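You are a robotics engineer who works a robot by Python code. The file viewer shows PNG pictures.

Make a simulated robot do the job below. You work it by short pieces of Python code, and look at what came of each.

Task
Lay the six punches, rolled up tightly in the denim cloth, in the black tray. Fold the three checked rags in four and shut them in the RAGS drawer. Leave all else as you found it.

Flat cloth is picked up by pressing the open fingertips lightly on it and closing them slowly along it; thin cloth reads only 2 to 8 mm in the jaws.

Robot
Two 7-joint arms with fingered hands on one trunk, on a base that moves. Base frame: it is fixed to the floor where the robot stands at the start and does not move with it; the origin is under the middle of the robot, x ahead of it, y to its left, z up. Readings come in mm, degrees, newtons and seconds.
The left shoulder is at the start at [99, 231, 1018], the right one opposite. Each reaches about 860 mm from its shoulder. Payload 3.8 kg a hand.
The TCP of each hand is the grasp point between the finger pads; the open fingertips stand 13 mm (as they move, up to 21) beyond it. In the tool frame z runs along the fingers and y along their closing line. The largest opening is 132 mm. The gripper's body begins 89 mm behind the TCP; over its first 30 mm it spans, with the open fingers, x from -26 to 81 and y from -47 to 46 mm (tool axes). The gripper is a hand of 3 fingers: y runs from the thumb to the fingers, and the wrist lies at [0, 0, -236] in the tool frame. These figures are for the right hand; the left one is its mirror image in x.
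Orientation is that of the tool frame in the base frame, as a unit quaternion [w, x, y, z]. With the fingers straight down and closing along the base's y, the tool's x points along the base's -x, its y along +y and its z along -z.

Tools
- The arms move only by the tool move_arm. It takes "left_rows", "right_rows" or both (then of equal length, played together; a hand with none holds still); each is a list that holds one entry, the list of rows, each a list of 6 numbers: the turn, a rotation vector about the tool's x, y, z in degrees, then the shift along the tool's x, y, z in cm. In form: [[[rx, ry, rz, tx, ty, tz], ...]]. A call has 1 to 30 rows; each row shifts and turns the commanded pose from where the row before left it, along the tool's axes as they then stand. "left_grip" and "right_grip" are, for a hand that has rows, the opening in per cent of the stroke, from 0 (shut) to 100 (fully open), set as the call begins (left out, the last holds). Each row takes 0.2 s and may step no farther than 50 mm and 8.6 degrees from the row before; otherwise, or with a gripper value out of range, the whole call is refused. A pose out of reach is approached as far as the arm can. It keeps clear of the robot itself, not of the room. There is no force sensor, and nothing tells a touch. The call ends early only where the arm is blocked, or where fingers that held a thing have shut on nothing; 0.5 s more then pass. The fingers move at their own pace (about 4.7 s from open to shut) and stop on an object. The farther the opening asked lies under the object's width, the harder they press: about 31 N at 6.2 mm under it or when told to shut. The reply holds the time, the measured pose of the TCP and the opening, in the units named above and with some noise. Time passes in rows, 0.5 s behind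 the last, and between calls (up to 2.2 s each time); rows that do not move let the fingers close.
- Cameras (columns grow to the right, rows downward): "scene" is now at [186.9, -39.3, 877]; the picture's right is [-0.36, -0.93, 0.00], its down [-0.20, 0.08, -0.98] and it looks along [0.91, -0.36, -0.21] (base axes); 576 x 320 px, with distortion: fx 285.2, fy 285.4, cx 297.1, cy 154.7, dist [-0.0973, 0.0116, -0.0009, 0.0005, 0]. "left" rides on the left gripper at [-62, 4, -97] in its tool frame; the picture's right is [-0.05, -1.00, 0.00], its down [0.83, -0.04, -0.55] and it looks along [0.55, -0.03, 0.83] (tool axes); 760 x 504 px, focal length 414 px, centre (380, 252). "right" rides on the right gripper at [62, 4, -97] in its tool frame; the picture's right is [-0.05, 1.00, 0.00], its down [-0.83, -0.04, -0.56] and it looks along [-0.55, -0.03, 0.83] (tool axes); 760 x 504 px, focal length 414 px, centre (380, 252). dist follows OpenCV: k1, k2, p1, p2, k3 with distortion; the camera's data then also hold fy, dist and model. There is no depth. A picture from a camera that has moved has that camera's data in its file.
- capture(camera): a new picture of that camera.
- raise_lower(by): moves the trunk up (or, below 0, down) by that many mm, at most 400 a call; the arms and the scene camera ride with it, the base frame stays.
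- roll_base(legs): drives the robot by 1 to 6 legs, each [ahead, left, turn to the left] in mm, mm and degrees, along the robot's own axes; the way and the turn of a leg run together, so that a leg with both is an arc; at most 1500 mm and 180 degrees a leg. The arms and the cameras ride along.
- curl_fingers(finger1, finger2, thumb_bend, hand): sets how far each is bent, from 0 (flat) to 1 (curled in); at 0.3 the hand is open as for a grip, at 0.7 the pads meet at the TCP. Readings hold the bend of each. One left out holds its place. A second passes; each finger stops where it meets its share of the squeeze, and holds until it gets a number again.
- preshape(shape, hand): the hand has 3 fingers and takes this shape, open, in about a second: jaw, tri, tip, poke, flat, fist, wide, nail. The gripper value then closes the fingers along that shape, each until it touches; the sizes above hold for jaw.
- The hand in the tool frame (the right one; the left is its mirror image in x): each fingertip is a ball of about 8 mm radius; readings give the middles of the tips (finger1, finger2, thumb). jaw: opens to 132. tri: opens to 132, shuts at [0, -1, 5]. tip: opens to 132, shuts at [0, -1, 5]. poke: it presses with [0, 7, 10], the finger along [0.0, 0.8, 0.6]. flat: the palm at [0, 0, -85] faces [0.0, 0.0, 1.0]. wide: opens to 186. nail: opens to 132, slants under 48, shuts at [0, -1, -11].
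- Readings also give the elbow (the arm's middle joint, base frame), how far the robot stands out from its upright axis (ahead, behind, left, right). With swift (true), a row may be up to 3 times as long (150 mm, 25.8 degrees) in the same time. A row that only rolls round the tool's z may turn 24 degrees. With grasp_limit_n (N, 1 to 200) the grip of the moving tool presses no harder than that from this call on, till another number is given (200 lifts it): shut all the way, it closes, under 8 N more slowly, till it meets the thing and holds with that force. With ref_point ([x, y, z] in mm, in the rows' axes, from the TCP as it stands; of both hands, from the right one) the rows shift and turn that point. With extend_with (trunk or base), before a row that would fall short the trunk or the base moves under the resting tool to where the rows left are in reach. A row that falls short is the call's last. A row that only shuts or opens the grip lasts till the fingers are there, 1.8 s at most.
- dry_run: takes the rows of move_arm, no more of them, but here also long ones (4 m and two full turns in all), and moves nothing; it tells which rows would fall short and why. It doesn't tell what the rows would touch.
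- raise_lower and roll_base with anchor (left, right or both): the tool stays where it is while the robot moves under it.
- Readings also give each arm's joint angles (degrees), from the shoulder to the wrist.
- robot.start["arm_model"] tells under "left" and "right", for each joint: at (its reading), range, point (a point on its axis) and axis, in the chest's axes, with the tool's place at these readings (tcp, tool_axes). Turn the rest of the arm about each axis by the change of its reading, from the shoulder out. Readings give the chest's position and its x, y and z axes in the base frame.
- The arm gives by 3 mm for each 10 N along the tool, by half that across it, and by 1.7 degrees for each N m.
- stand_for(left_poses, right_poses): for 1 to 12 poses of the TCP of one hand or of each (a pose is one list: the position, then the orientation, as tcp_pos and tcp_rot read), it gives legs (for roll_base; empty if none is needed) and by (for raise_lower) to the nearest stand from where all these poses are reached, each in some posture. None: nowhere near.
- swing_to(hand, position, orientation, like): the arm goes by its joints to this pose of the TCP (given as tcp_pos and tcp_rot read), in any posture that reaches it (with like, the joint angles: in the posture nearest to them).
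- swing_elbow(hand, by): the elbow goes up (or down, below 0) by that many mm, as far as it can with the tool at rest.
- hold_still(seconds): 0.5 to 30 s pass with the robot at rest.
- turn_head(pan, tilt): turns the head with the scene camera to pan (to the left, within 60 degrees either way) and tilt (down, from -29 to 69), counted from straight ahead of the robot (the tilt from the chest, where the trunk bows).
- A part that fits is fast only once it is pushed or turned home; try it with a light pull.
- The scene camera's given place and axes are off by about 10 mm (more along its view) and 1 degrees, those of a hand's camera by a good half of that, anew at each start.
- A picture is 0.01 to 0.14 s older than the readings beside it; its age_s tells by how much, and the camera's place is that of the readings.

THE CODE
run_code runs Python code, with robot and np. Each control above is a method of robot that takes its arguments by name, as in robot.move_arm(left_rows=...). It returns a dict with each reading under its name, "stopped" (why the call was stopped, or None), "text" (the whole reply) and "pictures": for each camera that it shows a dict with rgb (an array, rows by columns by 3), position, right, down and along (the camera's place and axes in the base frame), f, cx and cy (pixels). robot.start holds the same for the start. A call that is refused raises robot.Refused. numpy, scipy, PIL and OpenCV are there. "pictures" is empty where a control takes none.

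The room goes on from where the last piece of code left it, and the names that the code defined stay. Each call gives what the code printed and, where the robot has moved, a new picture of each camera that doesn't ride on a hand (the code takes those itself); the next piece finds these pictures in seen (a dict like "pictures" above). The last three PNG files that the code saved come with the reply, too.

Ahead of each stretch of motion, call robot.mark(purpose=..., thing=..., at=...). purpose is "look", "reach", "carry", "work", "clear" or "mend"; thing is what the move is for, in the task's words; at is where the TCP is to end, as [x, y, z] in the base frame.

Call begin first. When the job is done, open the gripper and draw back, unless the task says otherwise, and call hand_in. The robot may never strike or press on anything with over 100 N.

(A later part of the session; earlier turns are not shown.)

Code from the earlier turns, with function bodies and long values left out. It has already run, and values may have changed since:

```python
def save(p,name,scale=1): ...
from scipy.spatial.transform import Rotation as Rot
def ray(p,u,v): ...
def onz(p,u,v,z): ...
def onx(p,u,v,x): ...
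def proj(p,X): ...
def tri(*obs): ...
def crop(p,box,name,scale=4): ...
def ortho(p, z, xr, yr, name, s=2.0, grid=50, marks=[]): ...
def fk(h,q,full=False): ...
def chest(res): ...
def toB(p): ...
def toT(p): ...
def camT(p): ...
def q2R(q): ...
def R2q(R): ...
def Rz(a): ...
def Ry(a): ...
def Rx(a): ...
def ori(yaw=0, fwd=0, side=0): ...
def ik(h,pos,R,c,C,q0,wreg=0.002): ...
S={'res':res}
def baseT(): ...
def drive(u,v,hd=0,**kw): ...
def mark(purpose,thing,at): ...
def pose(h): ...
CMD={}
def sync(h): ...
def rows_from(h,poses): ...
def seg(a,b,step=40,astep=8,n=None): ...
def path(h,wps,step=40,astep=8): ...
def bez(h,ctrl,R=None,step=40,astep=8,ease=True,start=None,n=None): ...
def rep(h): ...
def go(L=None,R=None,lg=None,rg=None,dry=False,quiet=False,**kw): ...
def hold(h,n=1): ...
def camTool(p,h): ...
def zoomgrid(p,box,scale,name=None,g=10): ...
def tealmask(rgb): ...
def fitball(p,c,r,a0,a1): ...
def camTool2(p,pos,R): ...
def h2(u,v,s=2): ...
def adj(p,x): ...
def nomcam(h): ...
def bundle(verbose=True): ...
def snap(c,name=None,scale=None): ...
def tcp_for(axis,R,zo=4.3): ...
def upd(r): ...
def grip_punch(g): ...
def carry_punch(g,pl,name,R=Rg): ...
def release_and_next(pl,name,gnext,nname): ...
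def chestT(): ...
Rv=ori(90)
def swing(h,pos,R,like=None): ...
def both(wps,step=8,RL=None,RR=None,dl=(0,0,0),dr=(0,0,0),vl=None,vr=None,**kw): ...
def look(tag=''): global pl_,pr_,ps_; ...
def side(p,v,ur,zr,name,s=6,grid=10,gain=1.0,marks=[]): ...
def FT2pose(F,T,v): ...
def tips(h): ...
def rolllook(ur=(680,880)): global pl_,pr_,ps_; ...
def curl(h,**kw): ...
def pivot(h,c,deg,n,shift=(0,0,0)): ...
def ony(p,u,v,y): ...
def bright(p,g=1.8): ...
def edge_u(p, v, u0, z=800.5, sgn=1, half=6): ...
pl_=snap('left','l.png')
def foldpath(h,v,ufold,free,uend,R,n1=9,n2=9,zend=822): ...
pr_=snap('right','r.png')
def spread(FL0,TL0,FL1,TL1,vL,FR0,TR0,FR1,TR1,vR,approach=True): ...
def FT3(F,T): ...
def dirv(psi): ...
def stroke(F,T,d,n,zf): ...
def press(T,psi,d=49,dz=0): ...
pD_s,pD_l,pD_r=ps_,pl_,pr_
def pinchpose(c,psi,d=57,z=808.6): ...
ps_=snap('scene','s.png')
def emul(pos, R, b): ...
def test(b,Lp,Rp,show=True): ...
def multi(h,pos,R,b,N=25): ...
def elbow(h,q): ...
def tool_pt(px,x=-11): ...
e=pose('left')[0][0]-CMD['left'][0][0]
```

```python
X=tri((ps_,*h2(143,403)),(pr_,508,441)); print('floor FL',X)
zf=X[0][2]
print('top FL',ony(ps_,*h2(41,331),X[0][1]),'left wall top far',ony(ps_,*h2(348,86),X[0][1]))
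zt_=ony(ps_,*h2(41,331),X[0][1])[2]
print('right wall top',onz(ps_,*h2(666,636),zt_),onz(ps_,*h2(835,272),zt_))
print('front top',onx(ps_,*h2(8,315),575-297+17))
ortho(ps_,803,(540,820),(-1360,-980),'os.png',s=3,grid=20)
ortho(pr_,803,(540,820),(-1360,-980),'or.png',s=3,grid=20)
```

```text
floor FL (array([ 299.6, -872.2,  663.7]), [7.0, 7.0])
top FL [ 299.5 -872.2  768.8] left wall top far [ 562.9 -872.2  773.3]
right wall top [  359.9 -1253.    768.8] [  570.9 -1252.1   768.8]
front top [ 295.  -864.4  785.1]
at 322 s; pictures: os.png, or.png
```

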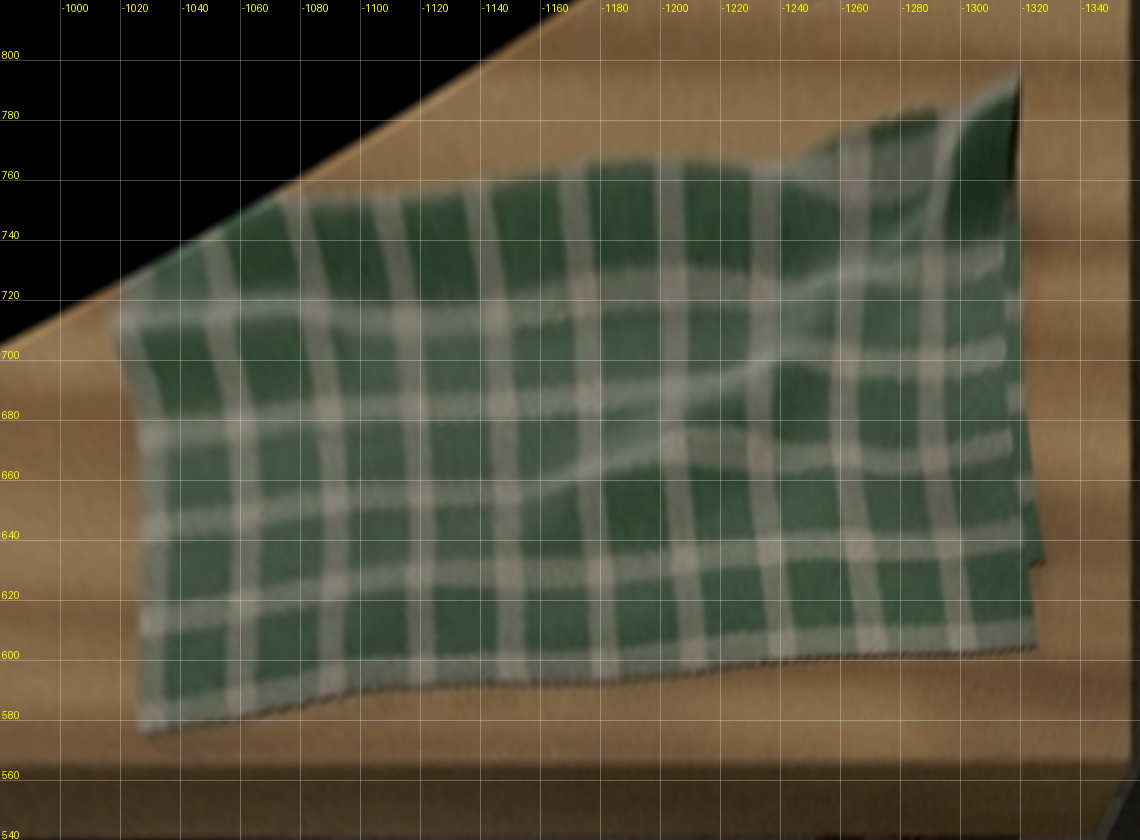

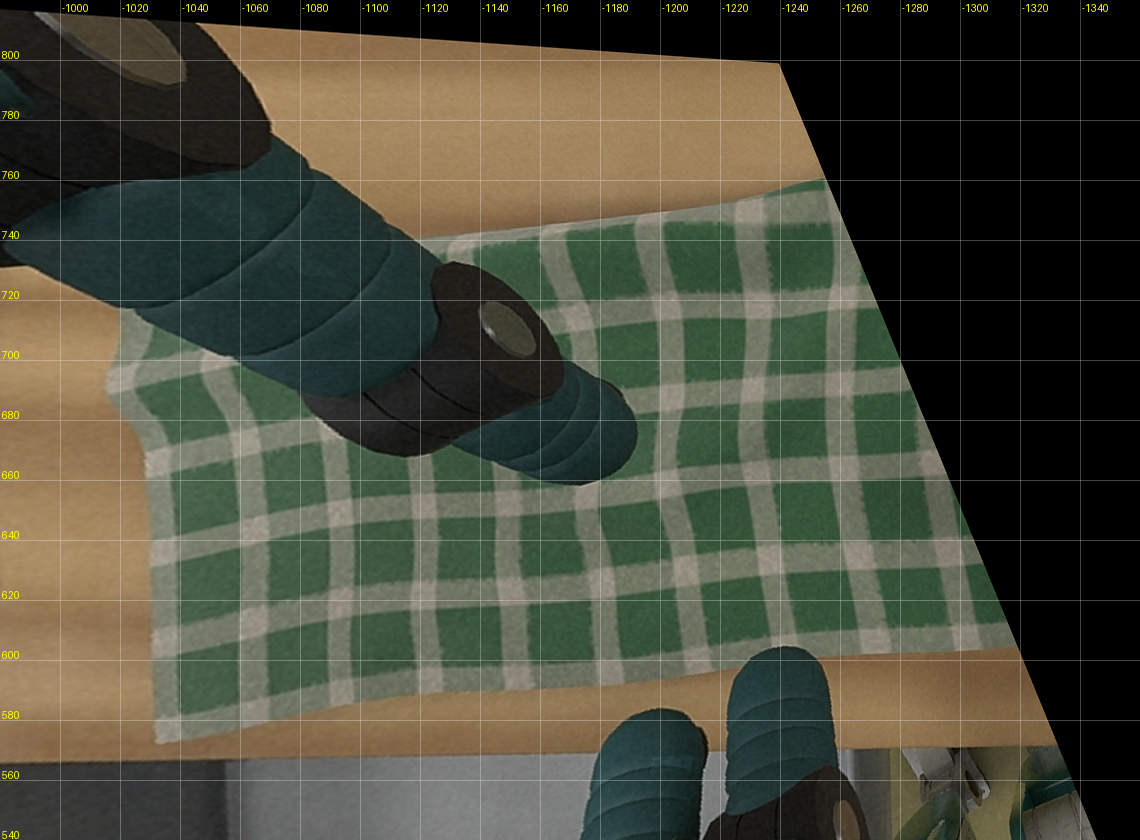

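```python
mark('clear','RAGS drawer',[198,-1052,790])
go(L=bez('left',[[199,-1052,656],[198,-1052,690],[198,-1052,745]],Rv,n=6),quiet=True)
qL=pinchpose((633,-1187),92.5,z=809.8); qR=pinchpose((730,-1183),92.5,z=809.8)
u25=np.array([0,0,28.])
Ll=bez('left',[[198,-1052,900],[450,-1080,930],[600,-1170,900],qL[0]+u25],qL[1],n=22)
Rr=bez('right',[[735,-1240,905],[735,-1190,880],qR[0]+u25],qR[1],n=16)
mark('reach','green rag',qL[0])
go(L=Ll,R=Rr,dry=True)
```

```text
left hand would fall short: row 1, 2, 3, 4, 5, 6 (row 1: joint 4 at its end (1 is at the shoulder); short by 10.0 mm and 2.0 degrees; another posture of the arm reaches the last pose; with extend_with the robot looks for a place from which the rows are in reach)
left fingertips at the last pose, as now bent (base frame): [[482.0, -1307.0, 839.0], [506.0, -1308.0, 838.0], [502.0, -1189.0, 837.0]]
right fingertips at the last pose, as now bent (base frame): [[606.0, -1282.0, 838.0], [582.0, -1280.0, 838.0], [597.0, -1228.0, 838.0]]
at 324 s; pictures: scene
```

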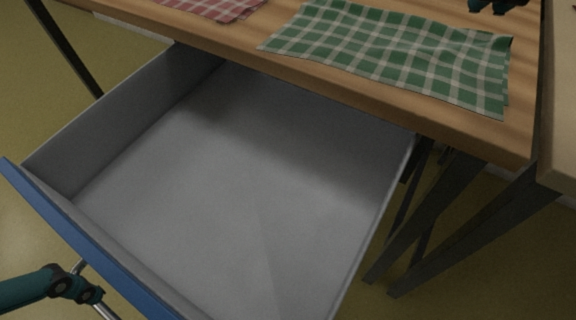

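```python
L1=bez('left',[[200,-1000,760],[205,-950,815],[270,-960,830]],ori(95),n=7,ease=False)
Ll=L1+bez('left',[[400,-985,860],[580,-1140,910],qL[0]+u25],qL[1],n=16,start=L1[-1],ease=False)
Rr=bez('right',[[735,-1240,905],[735,-1190,880],qR[0]+u25],qR[1],n=16)
print(np.round([l[0] for l in Ll[:10]]))
go(L=Ll,R=Rr,dry=True)
```

```text
[[  199. -1030.   754.]
 [  202. -1010.   765.]
 [  206.  -991.   779.]
 [  215.  -976.   795.]
 [  229.  -964.   810.]
 [  248.  -959.   822.]
 [  270.  -960.   830.]
 [  296.  -967.   836.]
 [  322.  -975.   842.]
 [  347.  -986.   848.]]
every row is in reach
left fingertips at the last pose, as now bent (base frame): [[482.0, -1307.0, 839.0], [506.0, -1308.0, 838.0], [502.0, -1189.0, 837.0]]
right fingertips at the last pose, as now bent (base frame): [[606.0, -1282.0, 838.0], [582.0, -1280.0, 838.0], [597.0, -1228.0, 838.0]]
at 324 s; pictures: scene
```

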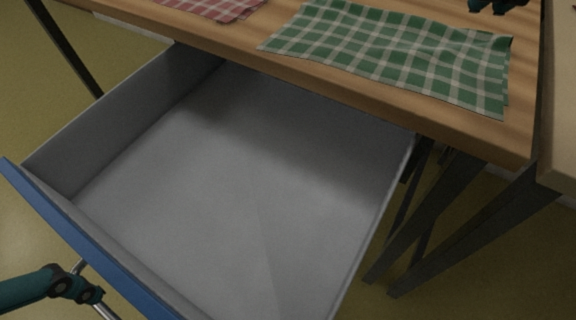

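```python
go(L=Ll,R=Rr,lg=40,rg=40)
look()
ortho(pl_,802.5,(570,790),(-1290,-1090),'ol.png',s=4,grid=10,marks=list(tips('left'))+list(tips('right')))
ortho(pr_,802.5,(570,790),(-1290,-1090),'or.png',s=4,grid=10,marks=list(tips('left'))+list(tips('right')))
```

```text
left at [  632.9 -1186.4   843.1] err [-0.1  0.9  0.3] rot err [ 0.1 -0.   0.1] w 40.6 q [97, 13, -97, 60, -78, 68, 131]
right at [  730.2 -1182.    843.3] err [0.2 1.3 0.5] rot err [ 0.  -0.2 -0.1] w 40.3 q [85, 28, -80, 53, -92, 79, -24]
at 329 s; pictures: scene, s.png, ol.png, or.png
```

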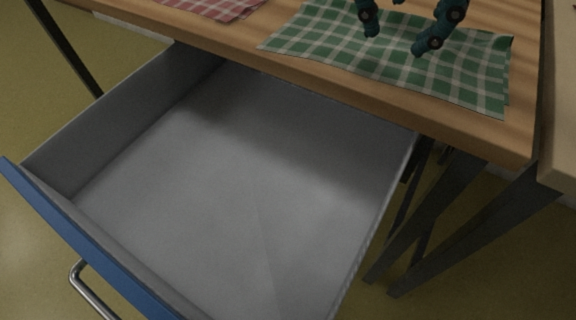

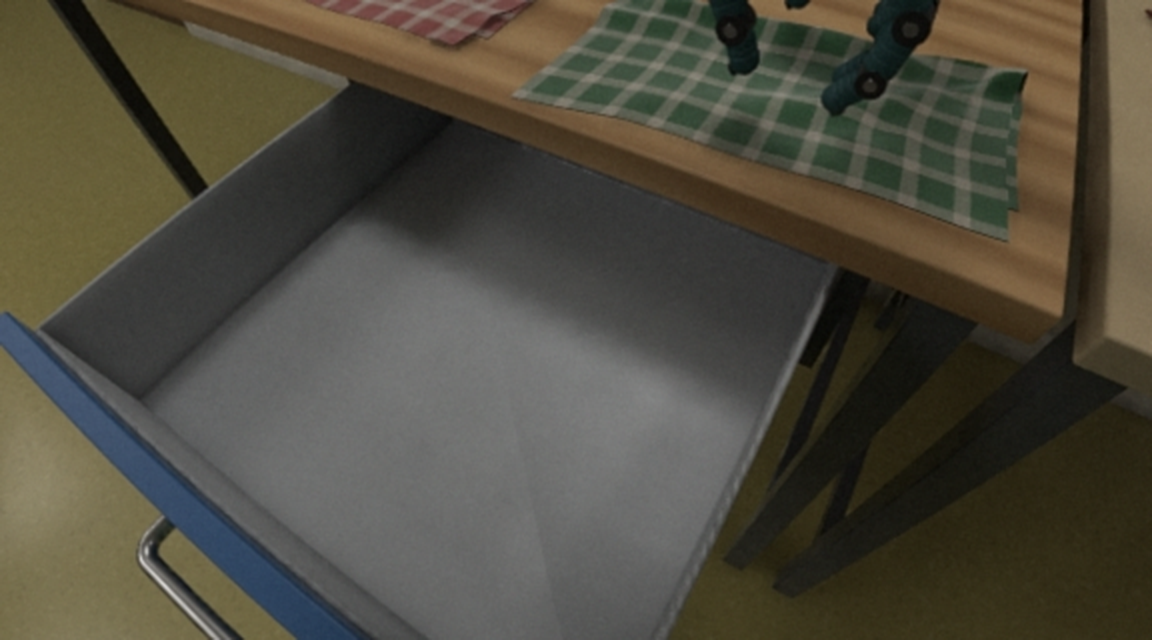

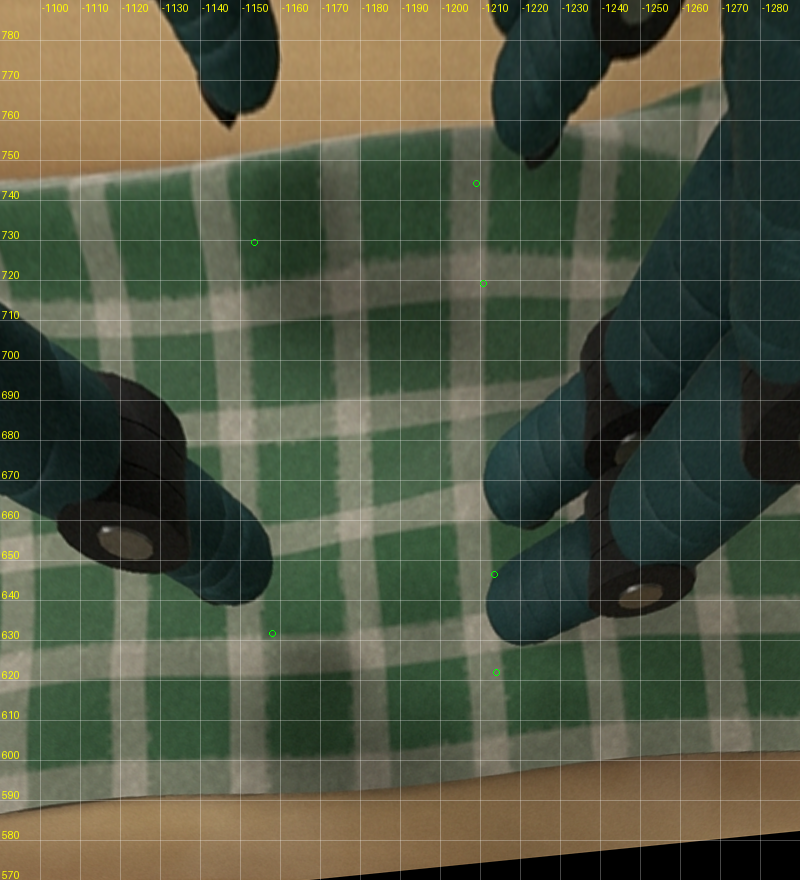

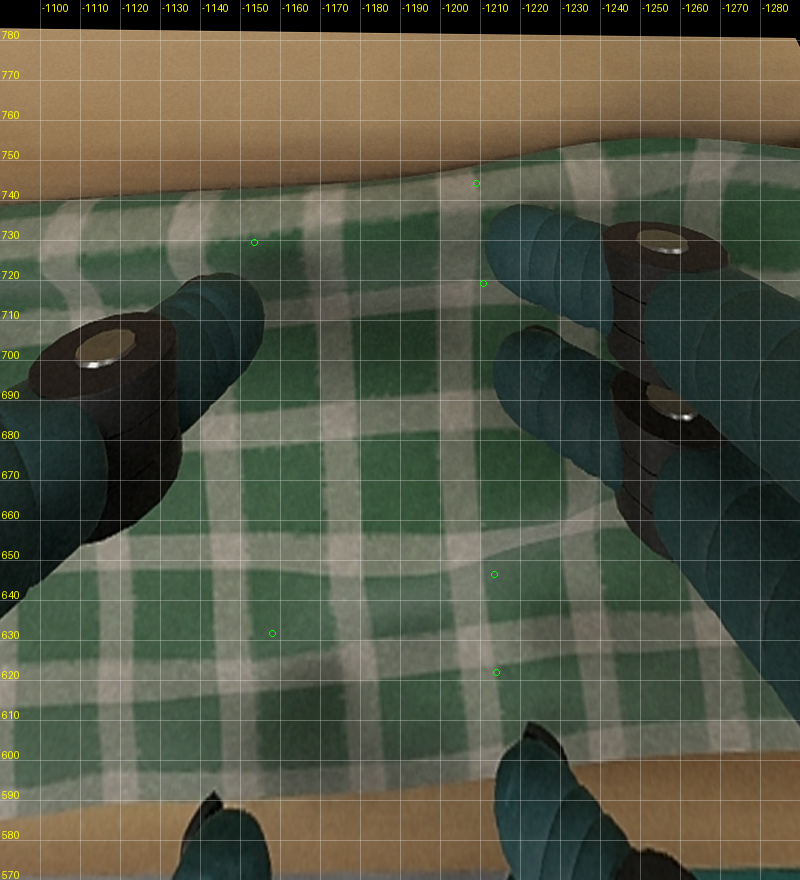

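```python
qL=pinchpose((633,-1187),93,z=809.6); qR=pinchpose((729,-1179),93,z=809.6)
go(L=seg(CMD['left'],qL,n=5),R=seg(CMD['right'],qR,n=5))
print(tips('left'),tips('right'))
```

```text
left at [  632.1 -1186.9   816.7] err [-1.   0.4  2.1] rot err [ 0.3 -0.2  0.1] w 40.8 q [95, 11, -98, 58, -79, 66, 130]
right at [  728.4 -1178.6   818.3] err [-0.6  0.7  3.7] rot err [ 0.  -0.2 -0. ] w 40.8 q [84, 25, -81, 48, -92, 77, -27]
[[  621.3 -1214.7   811.7]
 [  645.8 -1214.1   812.6]
 [  630.5 -1158.5   811.7]] [[  742.6 -1205.6   814. ]
 [  717.7 -1207.5   814.4]
 [  727.4 -1150.1   813.7]]
at 330 s; pictures: scene
```

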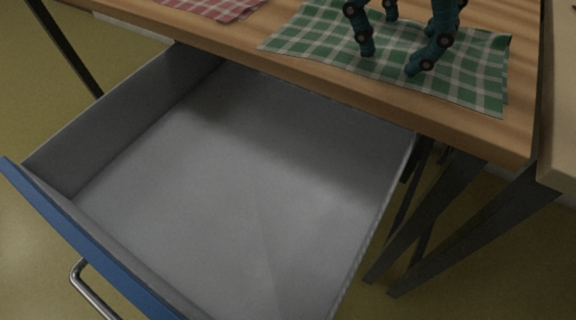

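```python
qR=(qR[0]+[0,0,0.8],qR[1])
go(L=hold('left',9),R=[qR]*9,lg=0,rg=0,grasp_limit_n=20)
print(S['res']['left_fingertips'],S['res']['right_fingertips'])
mark('work','green rag',qL[0]+[0,0,65])
go(L=path('left',[(qL[0]+[0,0,65],None,11)]),R=path('right',[(qR[0]+[0,0,64],None,11)]))
print(S['res']['left_fingertips'],S['res']['right_fingertips'])
look()
```

```text
left at [  633.4 -1186.8   817.2] err [0.3 0.5 2.6] rot err [ 0.3 -0.2  0.1] w 0.0 q [95, 11, -98, 58, -79, 66, 130]
right at [  728.2 -1177.5   819.3] err [-0.8  1.8  3.9] rot err [ 0.3 -0.1 -0. ] w 0.0 q [84, 25, -81, 49, -92, 77, -26]
[[-11.8, 5.4, 4.3], [11.8, 4.3, 4.9], [0.2, -11.0, 3.6]] [[12.0, 6.8, 5.4], [-11.7, 8.0, 5.3], [0.1, -9.5, 4.2]]
left at [  632.6 -1186.6   879.3] err [-0.4  0.6 -0.3] rot err [-0.1  0.1 -0.1] w 0.0 q [101, 16, -95, 63, -76, 71, 132]
right at [  728.8 -1178.    879.7] err [-0.2  1.2  0.3] rot err [ 0.  -0.2 -0.1] w 0.0 q [88, 30, -79, 55, -90, 82, -24]
[[-11.8, 5.4, 4.3], [11.8, 4.0, 6.2], [-0.2, -10.2, 4.9]] [[11.7, 4.9, 5.1], [-11.7, 8.0, 5.3], [0.1, -9.5, 4.2]]
at 337 s; pictures: scene, l.png, r.png, s.png
```

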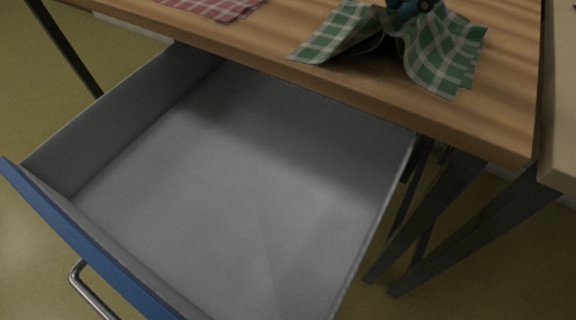

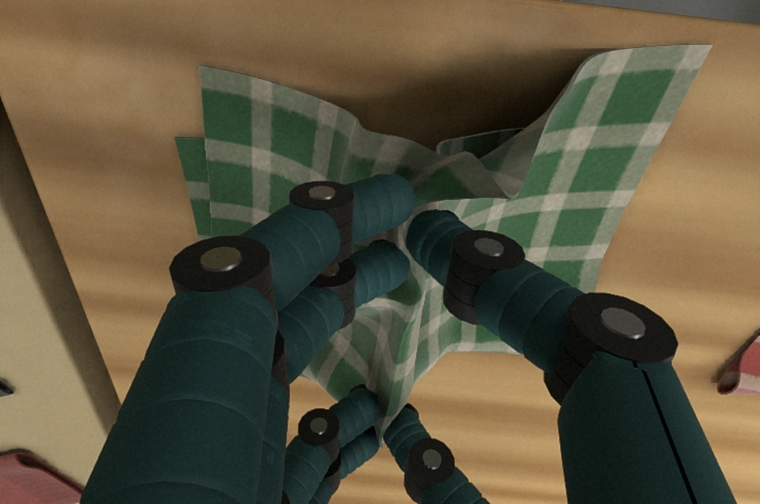

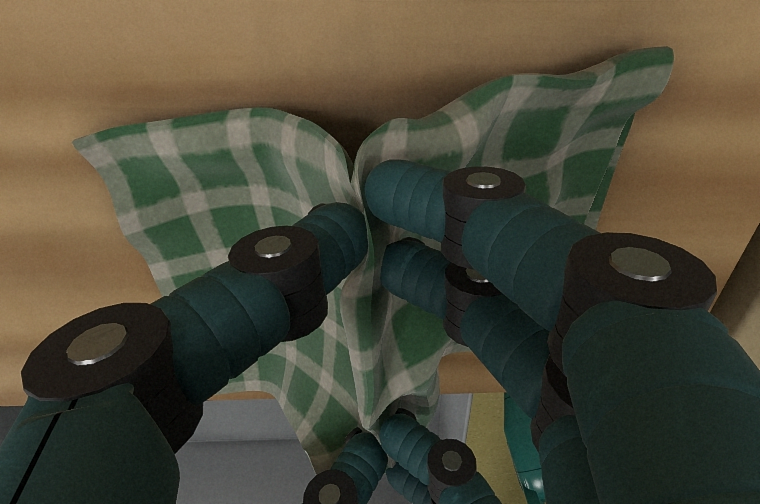

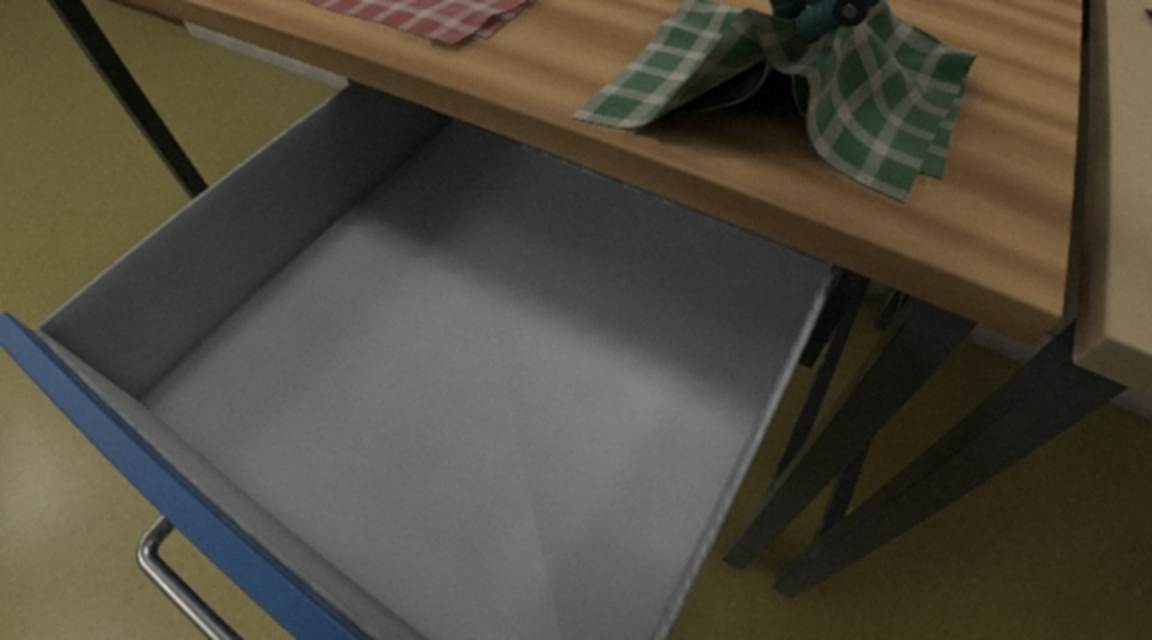

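```python
print('floor thing',onz(pD_r,580,460,50),onz(pD_r,580,460,0))
def pairpath(ctrl,dpsi,dtilt=0,n=16,ease=True,rot_from=0.0):
    # rigid carry of both hands: midpoint along a bezier, yaw by dpsi, then tilt about the hands' line
    (pl,Rl),(pr,Rr_)=CMD['left'],CMD['right']; M0=(pl+pr)/2
    ms=bez('left',ctrl,Rl,n=n,start=(M0,Rl),ease=ease); L=[];R=[]
    ax=(pl-pr)/np.linalg.norm(pl-pr)
    for k,(m,_) in enumerate(ms):
        s=np.clip(((k+1)/n-rot_from)/(1-rot_from),0,1); s=0.6*s+0.4*(0.5-0.5*np.cos(np.pi*s))
        Q=Rz(dpsi*s)@Rot.from_rotvec(ax*np.radians(-dtilt*s)).as_matrix()
        L.append((m+Q@(pl-M0),Q@Rl)); R.append((m+Q@(pr-M0),Q@Rr_))
    return L,R
b=baseT(); Mt=np.array([b[0],b[1],985])+dirv(b[2])*335
Ll,Rr=pairpath([[681,-1183,990],[640,-1185,995],Mt],b[2]-94,0,n=18,rot_from=0.25)
print(np.round([l[0] for l in Ll]))
mark('carry','green rag',Ll[-1][0])
go(L=Ll,R=Rr,dry=True)
```

```text
floor thing [-219.6  488.9   50. ] [-263.9  585.1    0. ]
[[  633. -1187.   889.]
 [  632. -1187.   900.]
 [  631. -1187.   913.]
 [  629. -1187.   928.]
 [  624. -1186.   944.]
 [  615. -1183.   959.]
 [  601. -1180.   972.]
 [  584. -1176.   981.]
 [  565. -1172.   985.]
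 [  546. -1168.   988.]
 [  528. -1164.   988.]
 [  512. -1160.   989.]
 [  497. -1156.   988.]
 [  483. -1153.   988.]
 [  472. -1151.   987.]
 [  462. -1149.   986.]
 [  454. -1147.   986.]
 [  447. -1146.   985.]]
every row is in reach
left fingertips at the last pose, as now bent (base frame): [[310.0, -1177.0, 980.0], [318.0, -1199.0, 979.0], [328.0, -1183.0, 980.0]]
right fingertips at the last pose, as now bent (base frame): [[351.0, -1290.0, 980.0], [341.0, -1268.0, 979.0], [362.0, -1273.0, 981.0]]
at 337 s; pictures: scene
```

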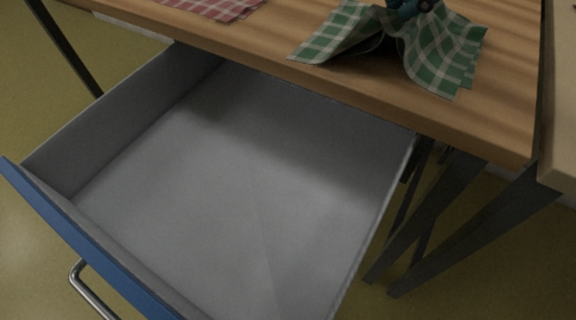

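```python
go(L=Ll,R=Rr)
look()
```

```text
left at [  446.8 -1144.8   985.2] err [-0.2  1.   0.1] rot err [-0.1  0.   0.1] w 0.0 q [106, 47, -87, 118, -78, 76, 90]
right at [  491.  -1230.2   985.2] err [0.2 1.5 0.3] rot err [0.1 0.1 0.3] w 0.0 q [96, 45, -75, 117, -83, 86, 92]
at 342 s; pictures: scene, l.png, r.png, s.png
```

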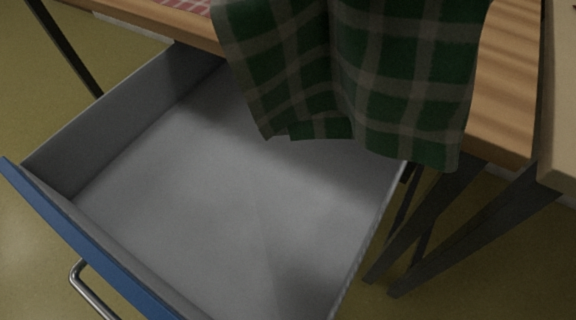

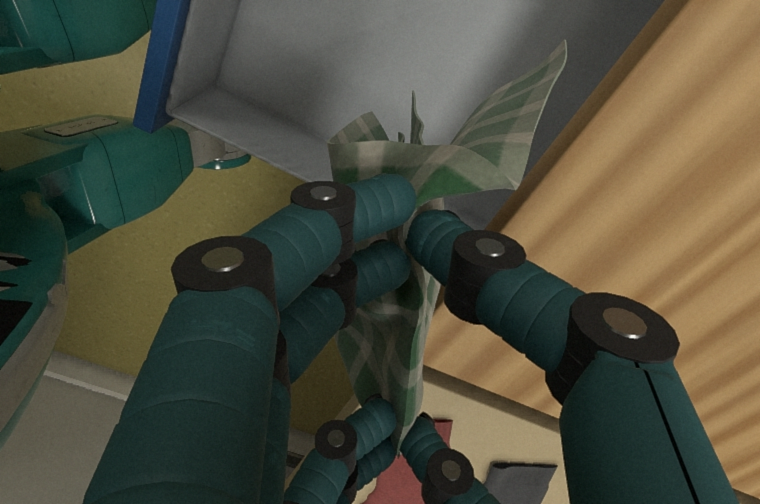

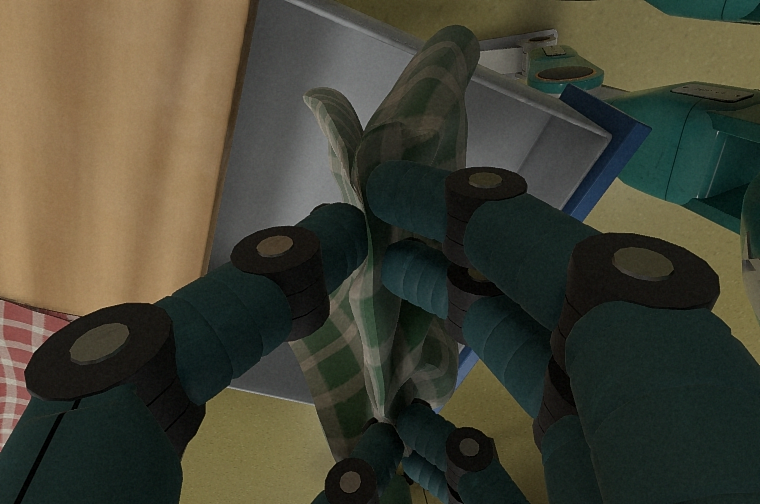

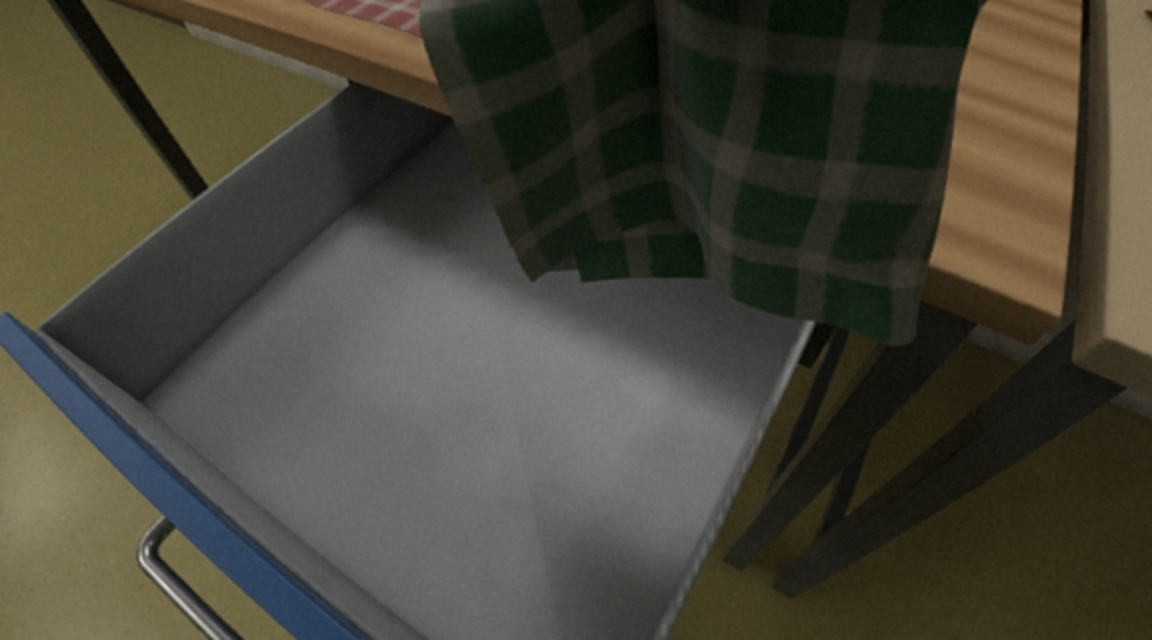

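```python
print('top inner RF',tri((pl_,168,113),(pr_,610,136)))
print('floor RF',tri((pl_,215,88),(pr_,548,143)))
print('front top inner/outer R',tri((pl_,152,133),(pr_,632,120)),tri((pl_,133,126),(pr_,651,128)))
zoomgrid(pl_,(120,60,240,150),7,'z1.png'); zoomgrid(pr_,(530,70,670,180),6,'z2.png')
```

```text
top inner RF (array([  293.5, -1258.6,   745.5]), [0.8, 0.8])
floor RF (array([  316.7, -1231.2,   713.5]), [3.8, 3.8])
front top inner/outer R (array([  289.7, -1276.3,   753.9]), [2.4, 2.4]) (array([  275.2, -1276.8,   757.3]), [1.4, 1.4])
at 342 s; pictures: z1.png, z2.png
```

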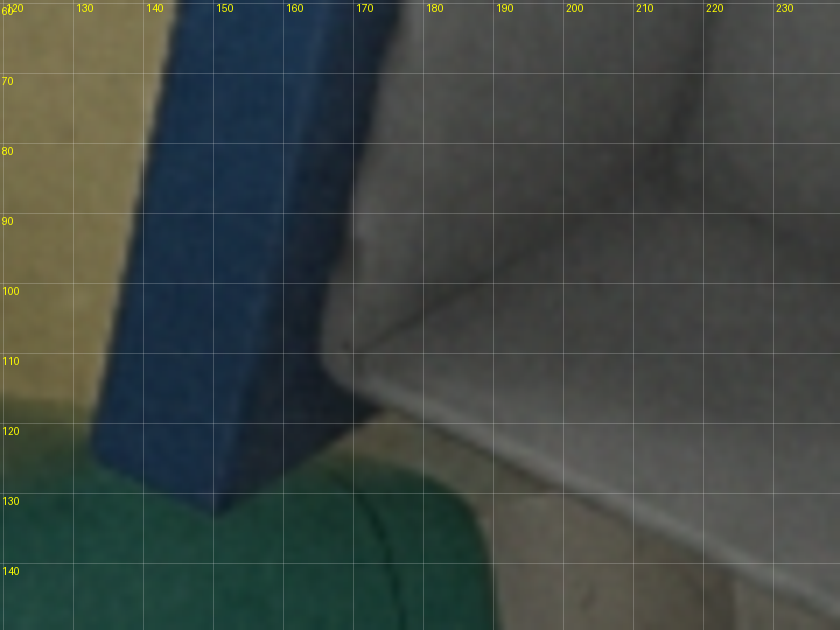

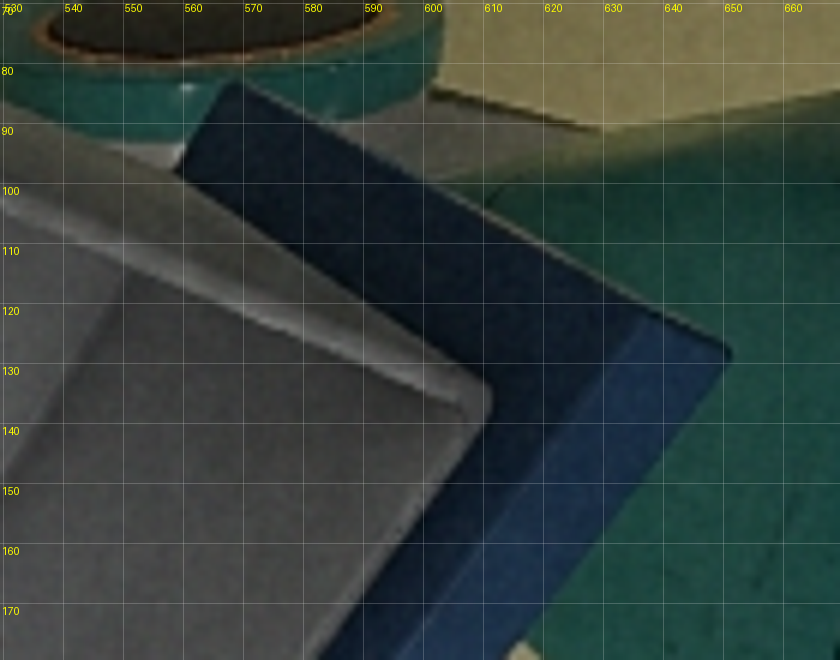

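```python
print(onx(pl_,215,85,296),ony(pl_,215,85,-1255), onx(pl_,170,110,296))
print(onx(ps_,*h2(143,403),296),onx(ps_,*h2(45,331),296))
mark('carry','green rag',[215,-1080,985])
r=drive(-125,-1128,0); print(r['stopped']); sync('left'); sync('right'); rep('left'); rep('right')
look()
```

```text
[  296.  -1254.1   652.2] [  295.4 -1255.    649.8] [  296.  -1252.6   752.3]
[ 296.  -816.2  620.8] [ 296. -818.  730.]
base [ -130.4 -1121.2    -0.3]
None
left at [  210.4 -1072.4   984.9] err [0. 0. 0.] rot err [0. 0. 0.] w 0.0 q [106, 47, -87, 118, -78, 76, 90]
right at [  211.9 -1168.5   985.1] err [0. 0. 0.] rot err [0. 0. 0.] w 0.0 q [96, 45, -75, 117, -83, 86, 93]
at 346 s; pictures: scene, l.png, r.png, s.png
```

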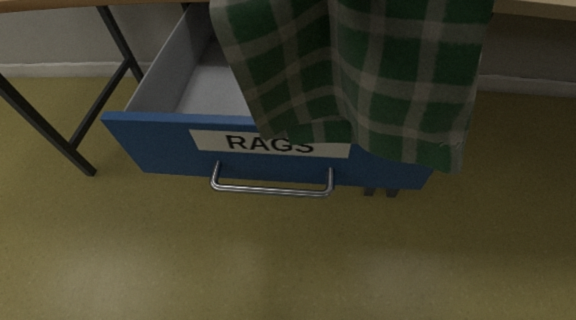

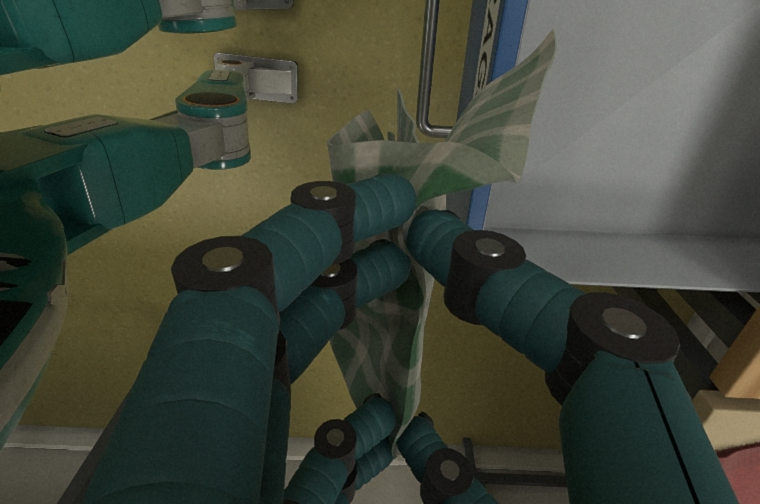

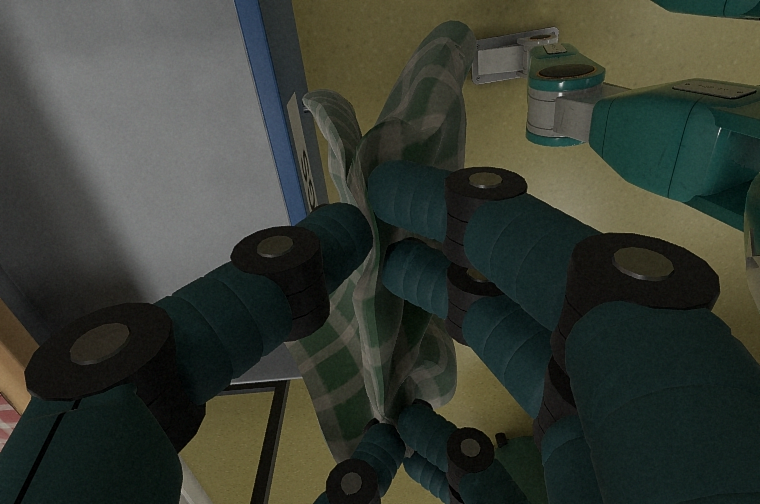

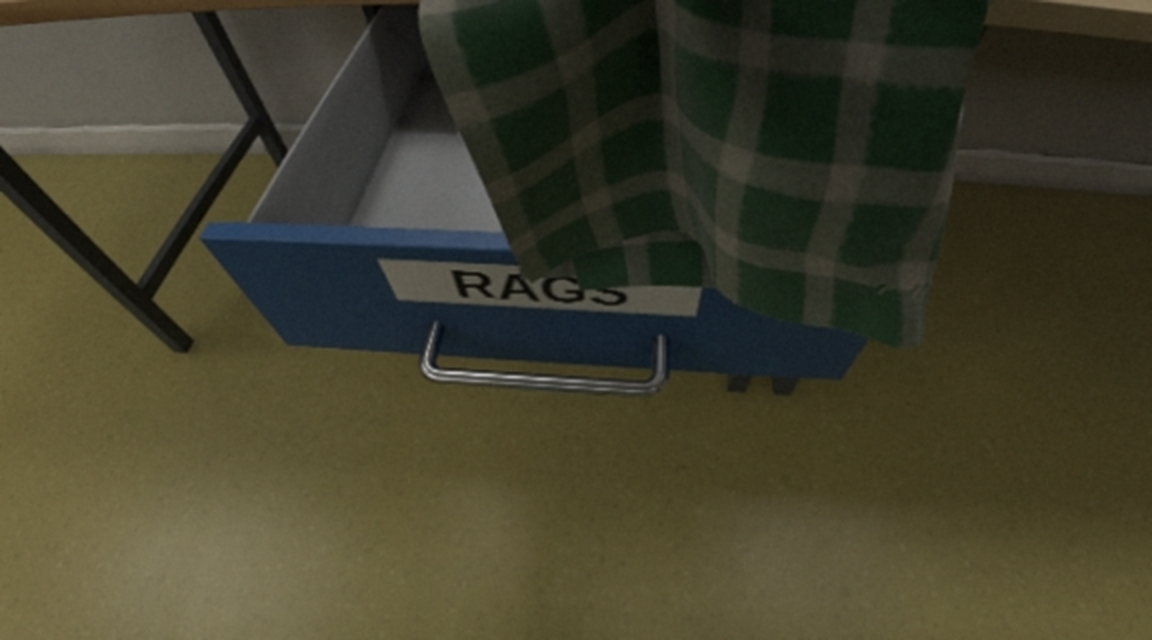

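```python
Ll,Rr=pairpath([[185,-1120,960],[180,-1120,848]],0,-20,n=10)
print(Ll[-1][1][:,2])
go(L=Ll,R=Rr,dry=True)
```

```text
[-0.4 -0.  -0.9]
every row is in reach
left fingertips at the last pose, as now bent (base frame): [[56.0, -1073.0, 845.0], [53.0, -1097.0, 844.0], [68.0, -1087.0, 841.0]]
right fingertips at the last pose, as now bent (base frame): [[43.0, -1192.0, 846.0], [44.0, -1168.0, 845.0], [59.0, -1182.0, 841.0]]
at 348 s; pictures: scene
```

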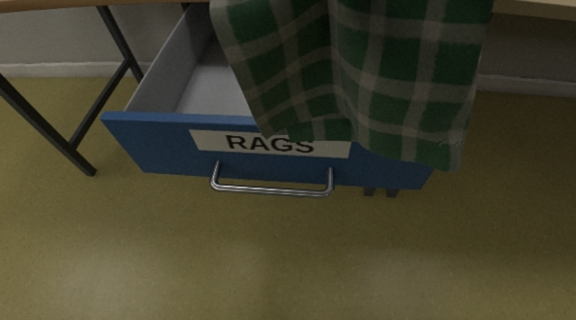

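```python
mark('carry','green rag',[480,-1072,678])
go(L=Ll,R=Rr)
look()
```

```text
left at [  179.5 -1072.4   848.2] err [ 0.2 -0.4  0.3] rot err [0.1 0.  0.1] w 0.0 q [89, 38, -92, 103, -74, 73, 76]
right at [  180.3 -1168.1   848.3] err [-0.5 -0.   0.2] rot err [ 0.2 -0.2  0.1] w 0.0 q [80, 37, -82, 102, -81, 82, 80]
at 350 s; pictures: scene, l.png, r.png, s.png
```

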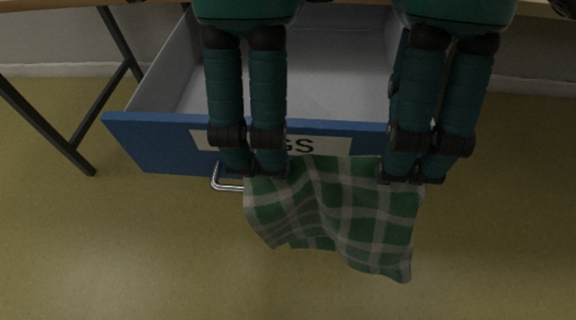

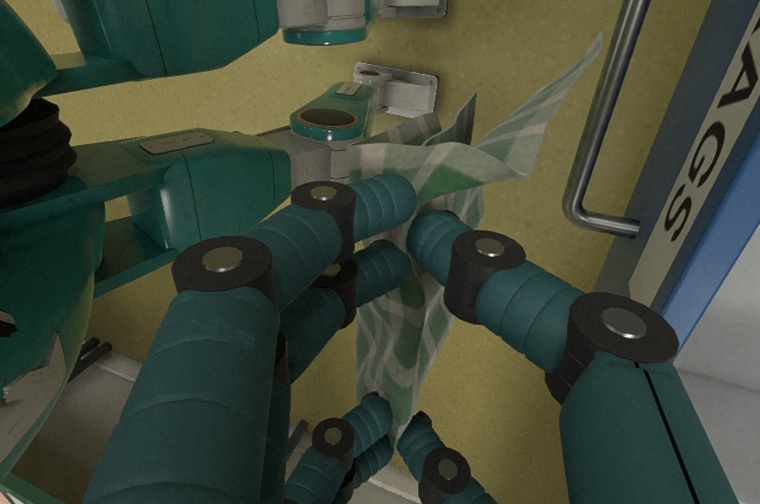

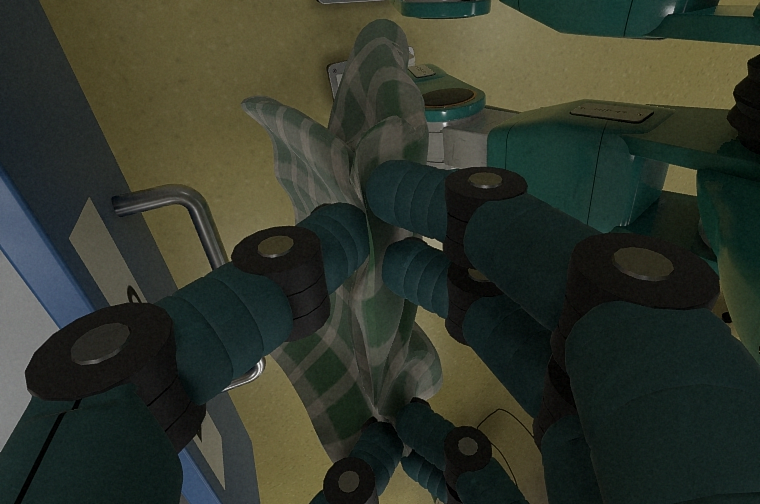

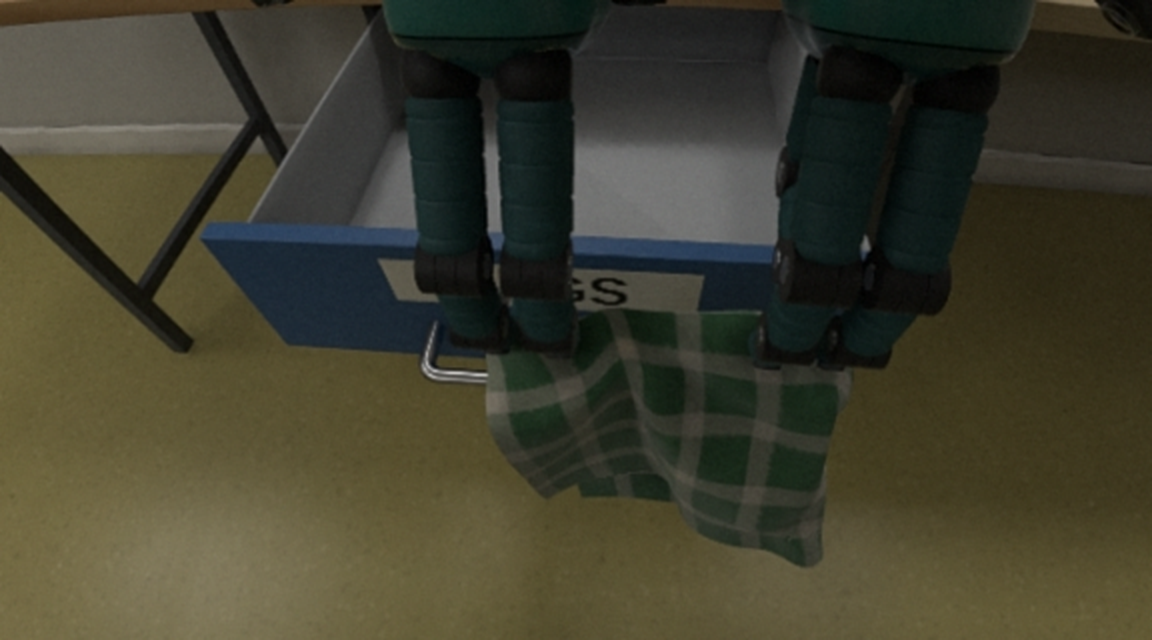

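```python
r=drive(42,-1121,0); print(r['stopped']); sync('left'); sync('right'); rep('left'); rep('right')
M=(CMD['left'][0]+CMD['right'][0])/2; print(M)
Ll,Rr=pairpath([[M[0]+8,-1120,740],[385,-1120,700],[462,-1120,684]],0,4,n=18)
print(np.round([l[0] for l in Ll]))
go(L=Ll,R=Rr,dry=True)
look()
```

```text
base [   40.9 -1120.9     0.1]
None
left at [  350.  -1070.7   848.2] err [0. 0. 0.] rot err [0. 0. 0.] w 0.0 q [89, 38, -93, 103, -75, 73, 76]
right at [  352.2 -1166.5   848.3] err [0. 0. 0.] rot err [0. 0. 0.] w 0.0 q [80, 37, -82, 102, -81, 82, 80]
[  351.1 -1118.6   848.2]
[[  351. -1071.   841.]
 [  351. -1071.   833.]
 [  352. -1071.   823.]
 [  354. -1071.   811.]
 [  356. -1071.   799.]
 [  358. -1071.   785.]
 [  362. -1072.   771.]
 [  367. -1072.   756.]
 [  373. -1072.   742.]
 [  381. -1072.   729.]
 [  391. -1072.   717.]
 [  402. -1072.   708.]
 [  414. -1072.   700.]
 [  425. -1072.   695.]
 [  436. -1072.   691.]
 [  446. -1072.   688.]
 [  454. -1072.   685.]
 [  461. -1072.   684.]]
every row is in reach
left fingertips at the last pose, as now bent (base frame): [[336.0, -1104.0, 680.0], [334.0, -1128.0, 679.0], [349.0, -1117.0, 677.0]]
right fingertips at the last pose, as now bent (base frame): [[324.0, -1222.0, 681.0], [325.0, -1198.0, 680.0], [341.0, -1212.0, 677.0]]
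at 352 s; pictures: scene, l.png, r.png, s.png
```

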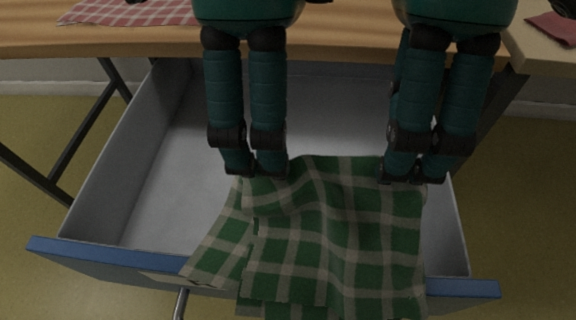

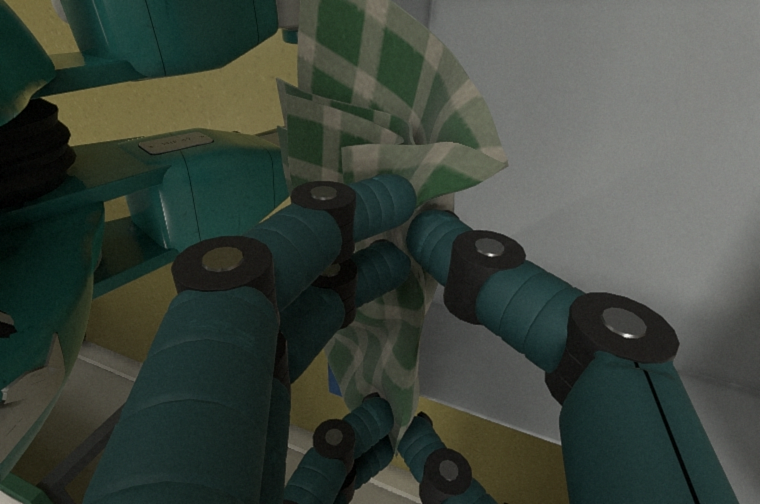

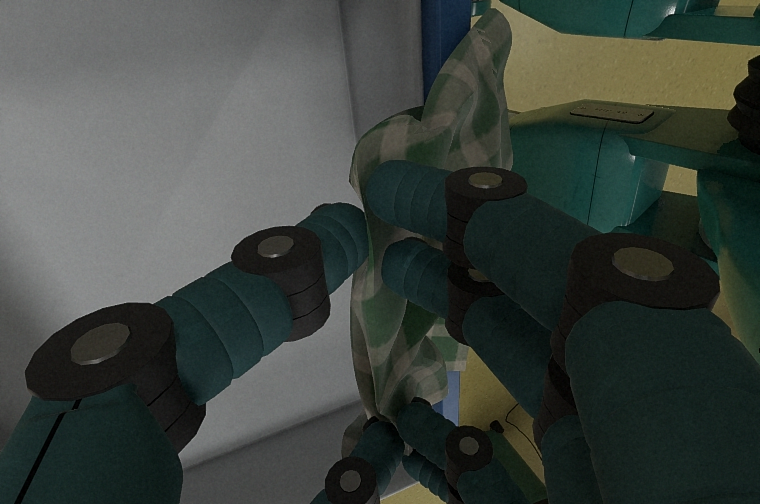

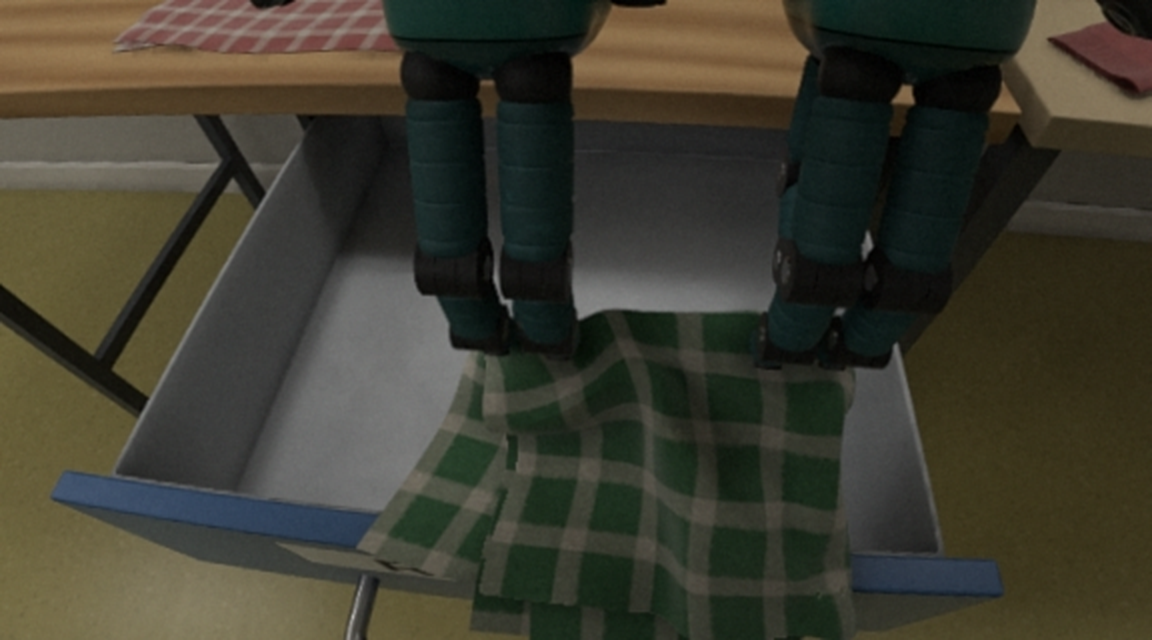

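```python
go(L=Ll,R=Rr)
look()
```

```text
left at [  461.1 -1072.2   684. ] err [ 0.3 -0.1  0. ] rot err [-0.1  0.1  0.1] w 0.0 q [75, 18, -95, 56, -80, 69, 48]
right at [  463.  -1167.2   684.1] err [-0.1  0.7  0.1] rot err [0.3 0.2 0.1] w 0.0 q [71, 18, -87, 55, -88, 74, 50]
at 356 s; pictures: scene, l.png, r.png, s.png
```

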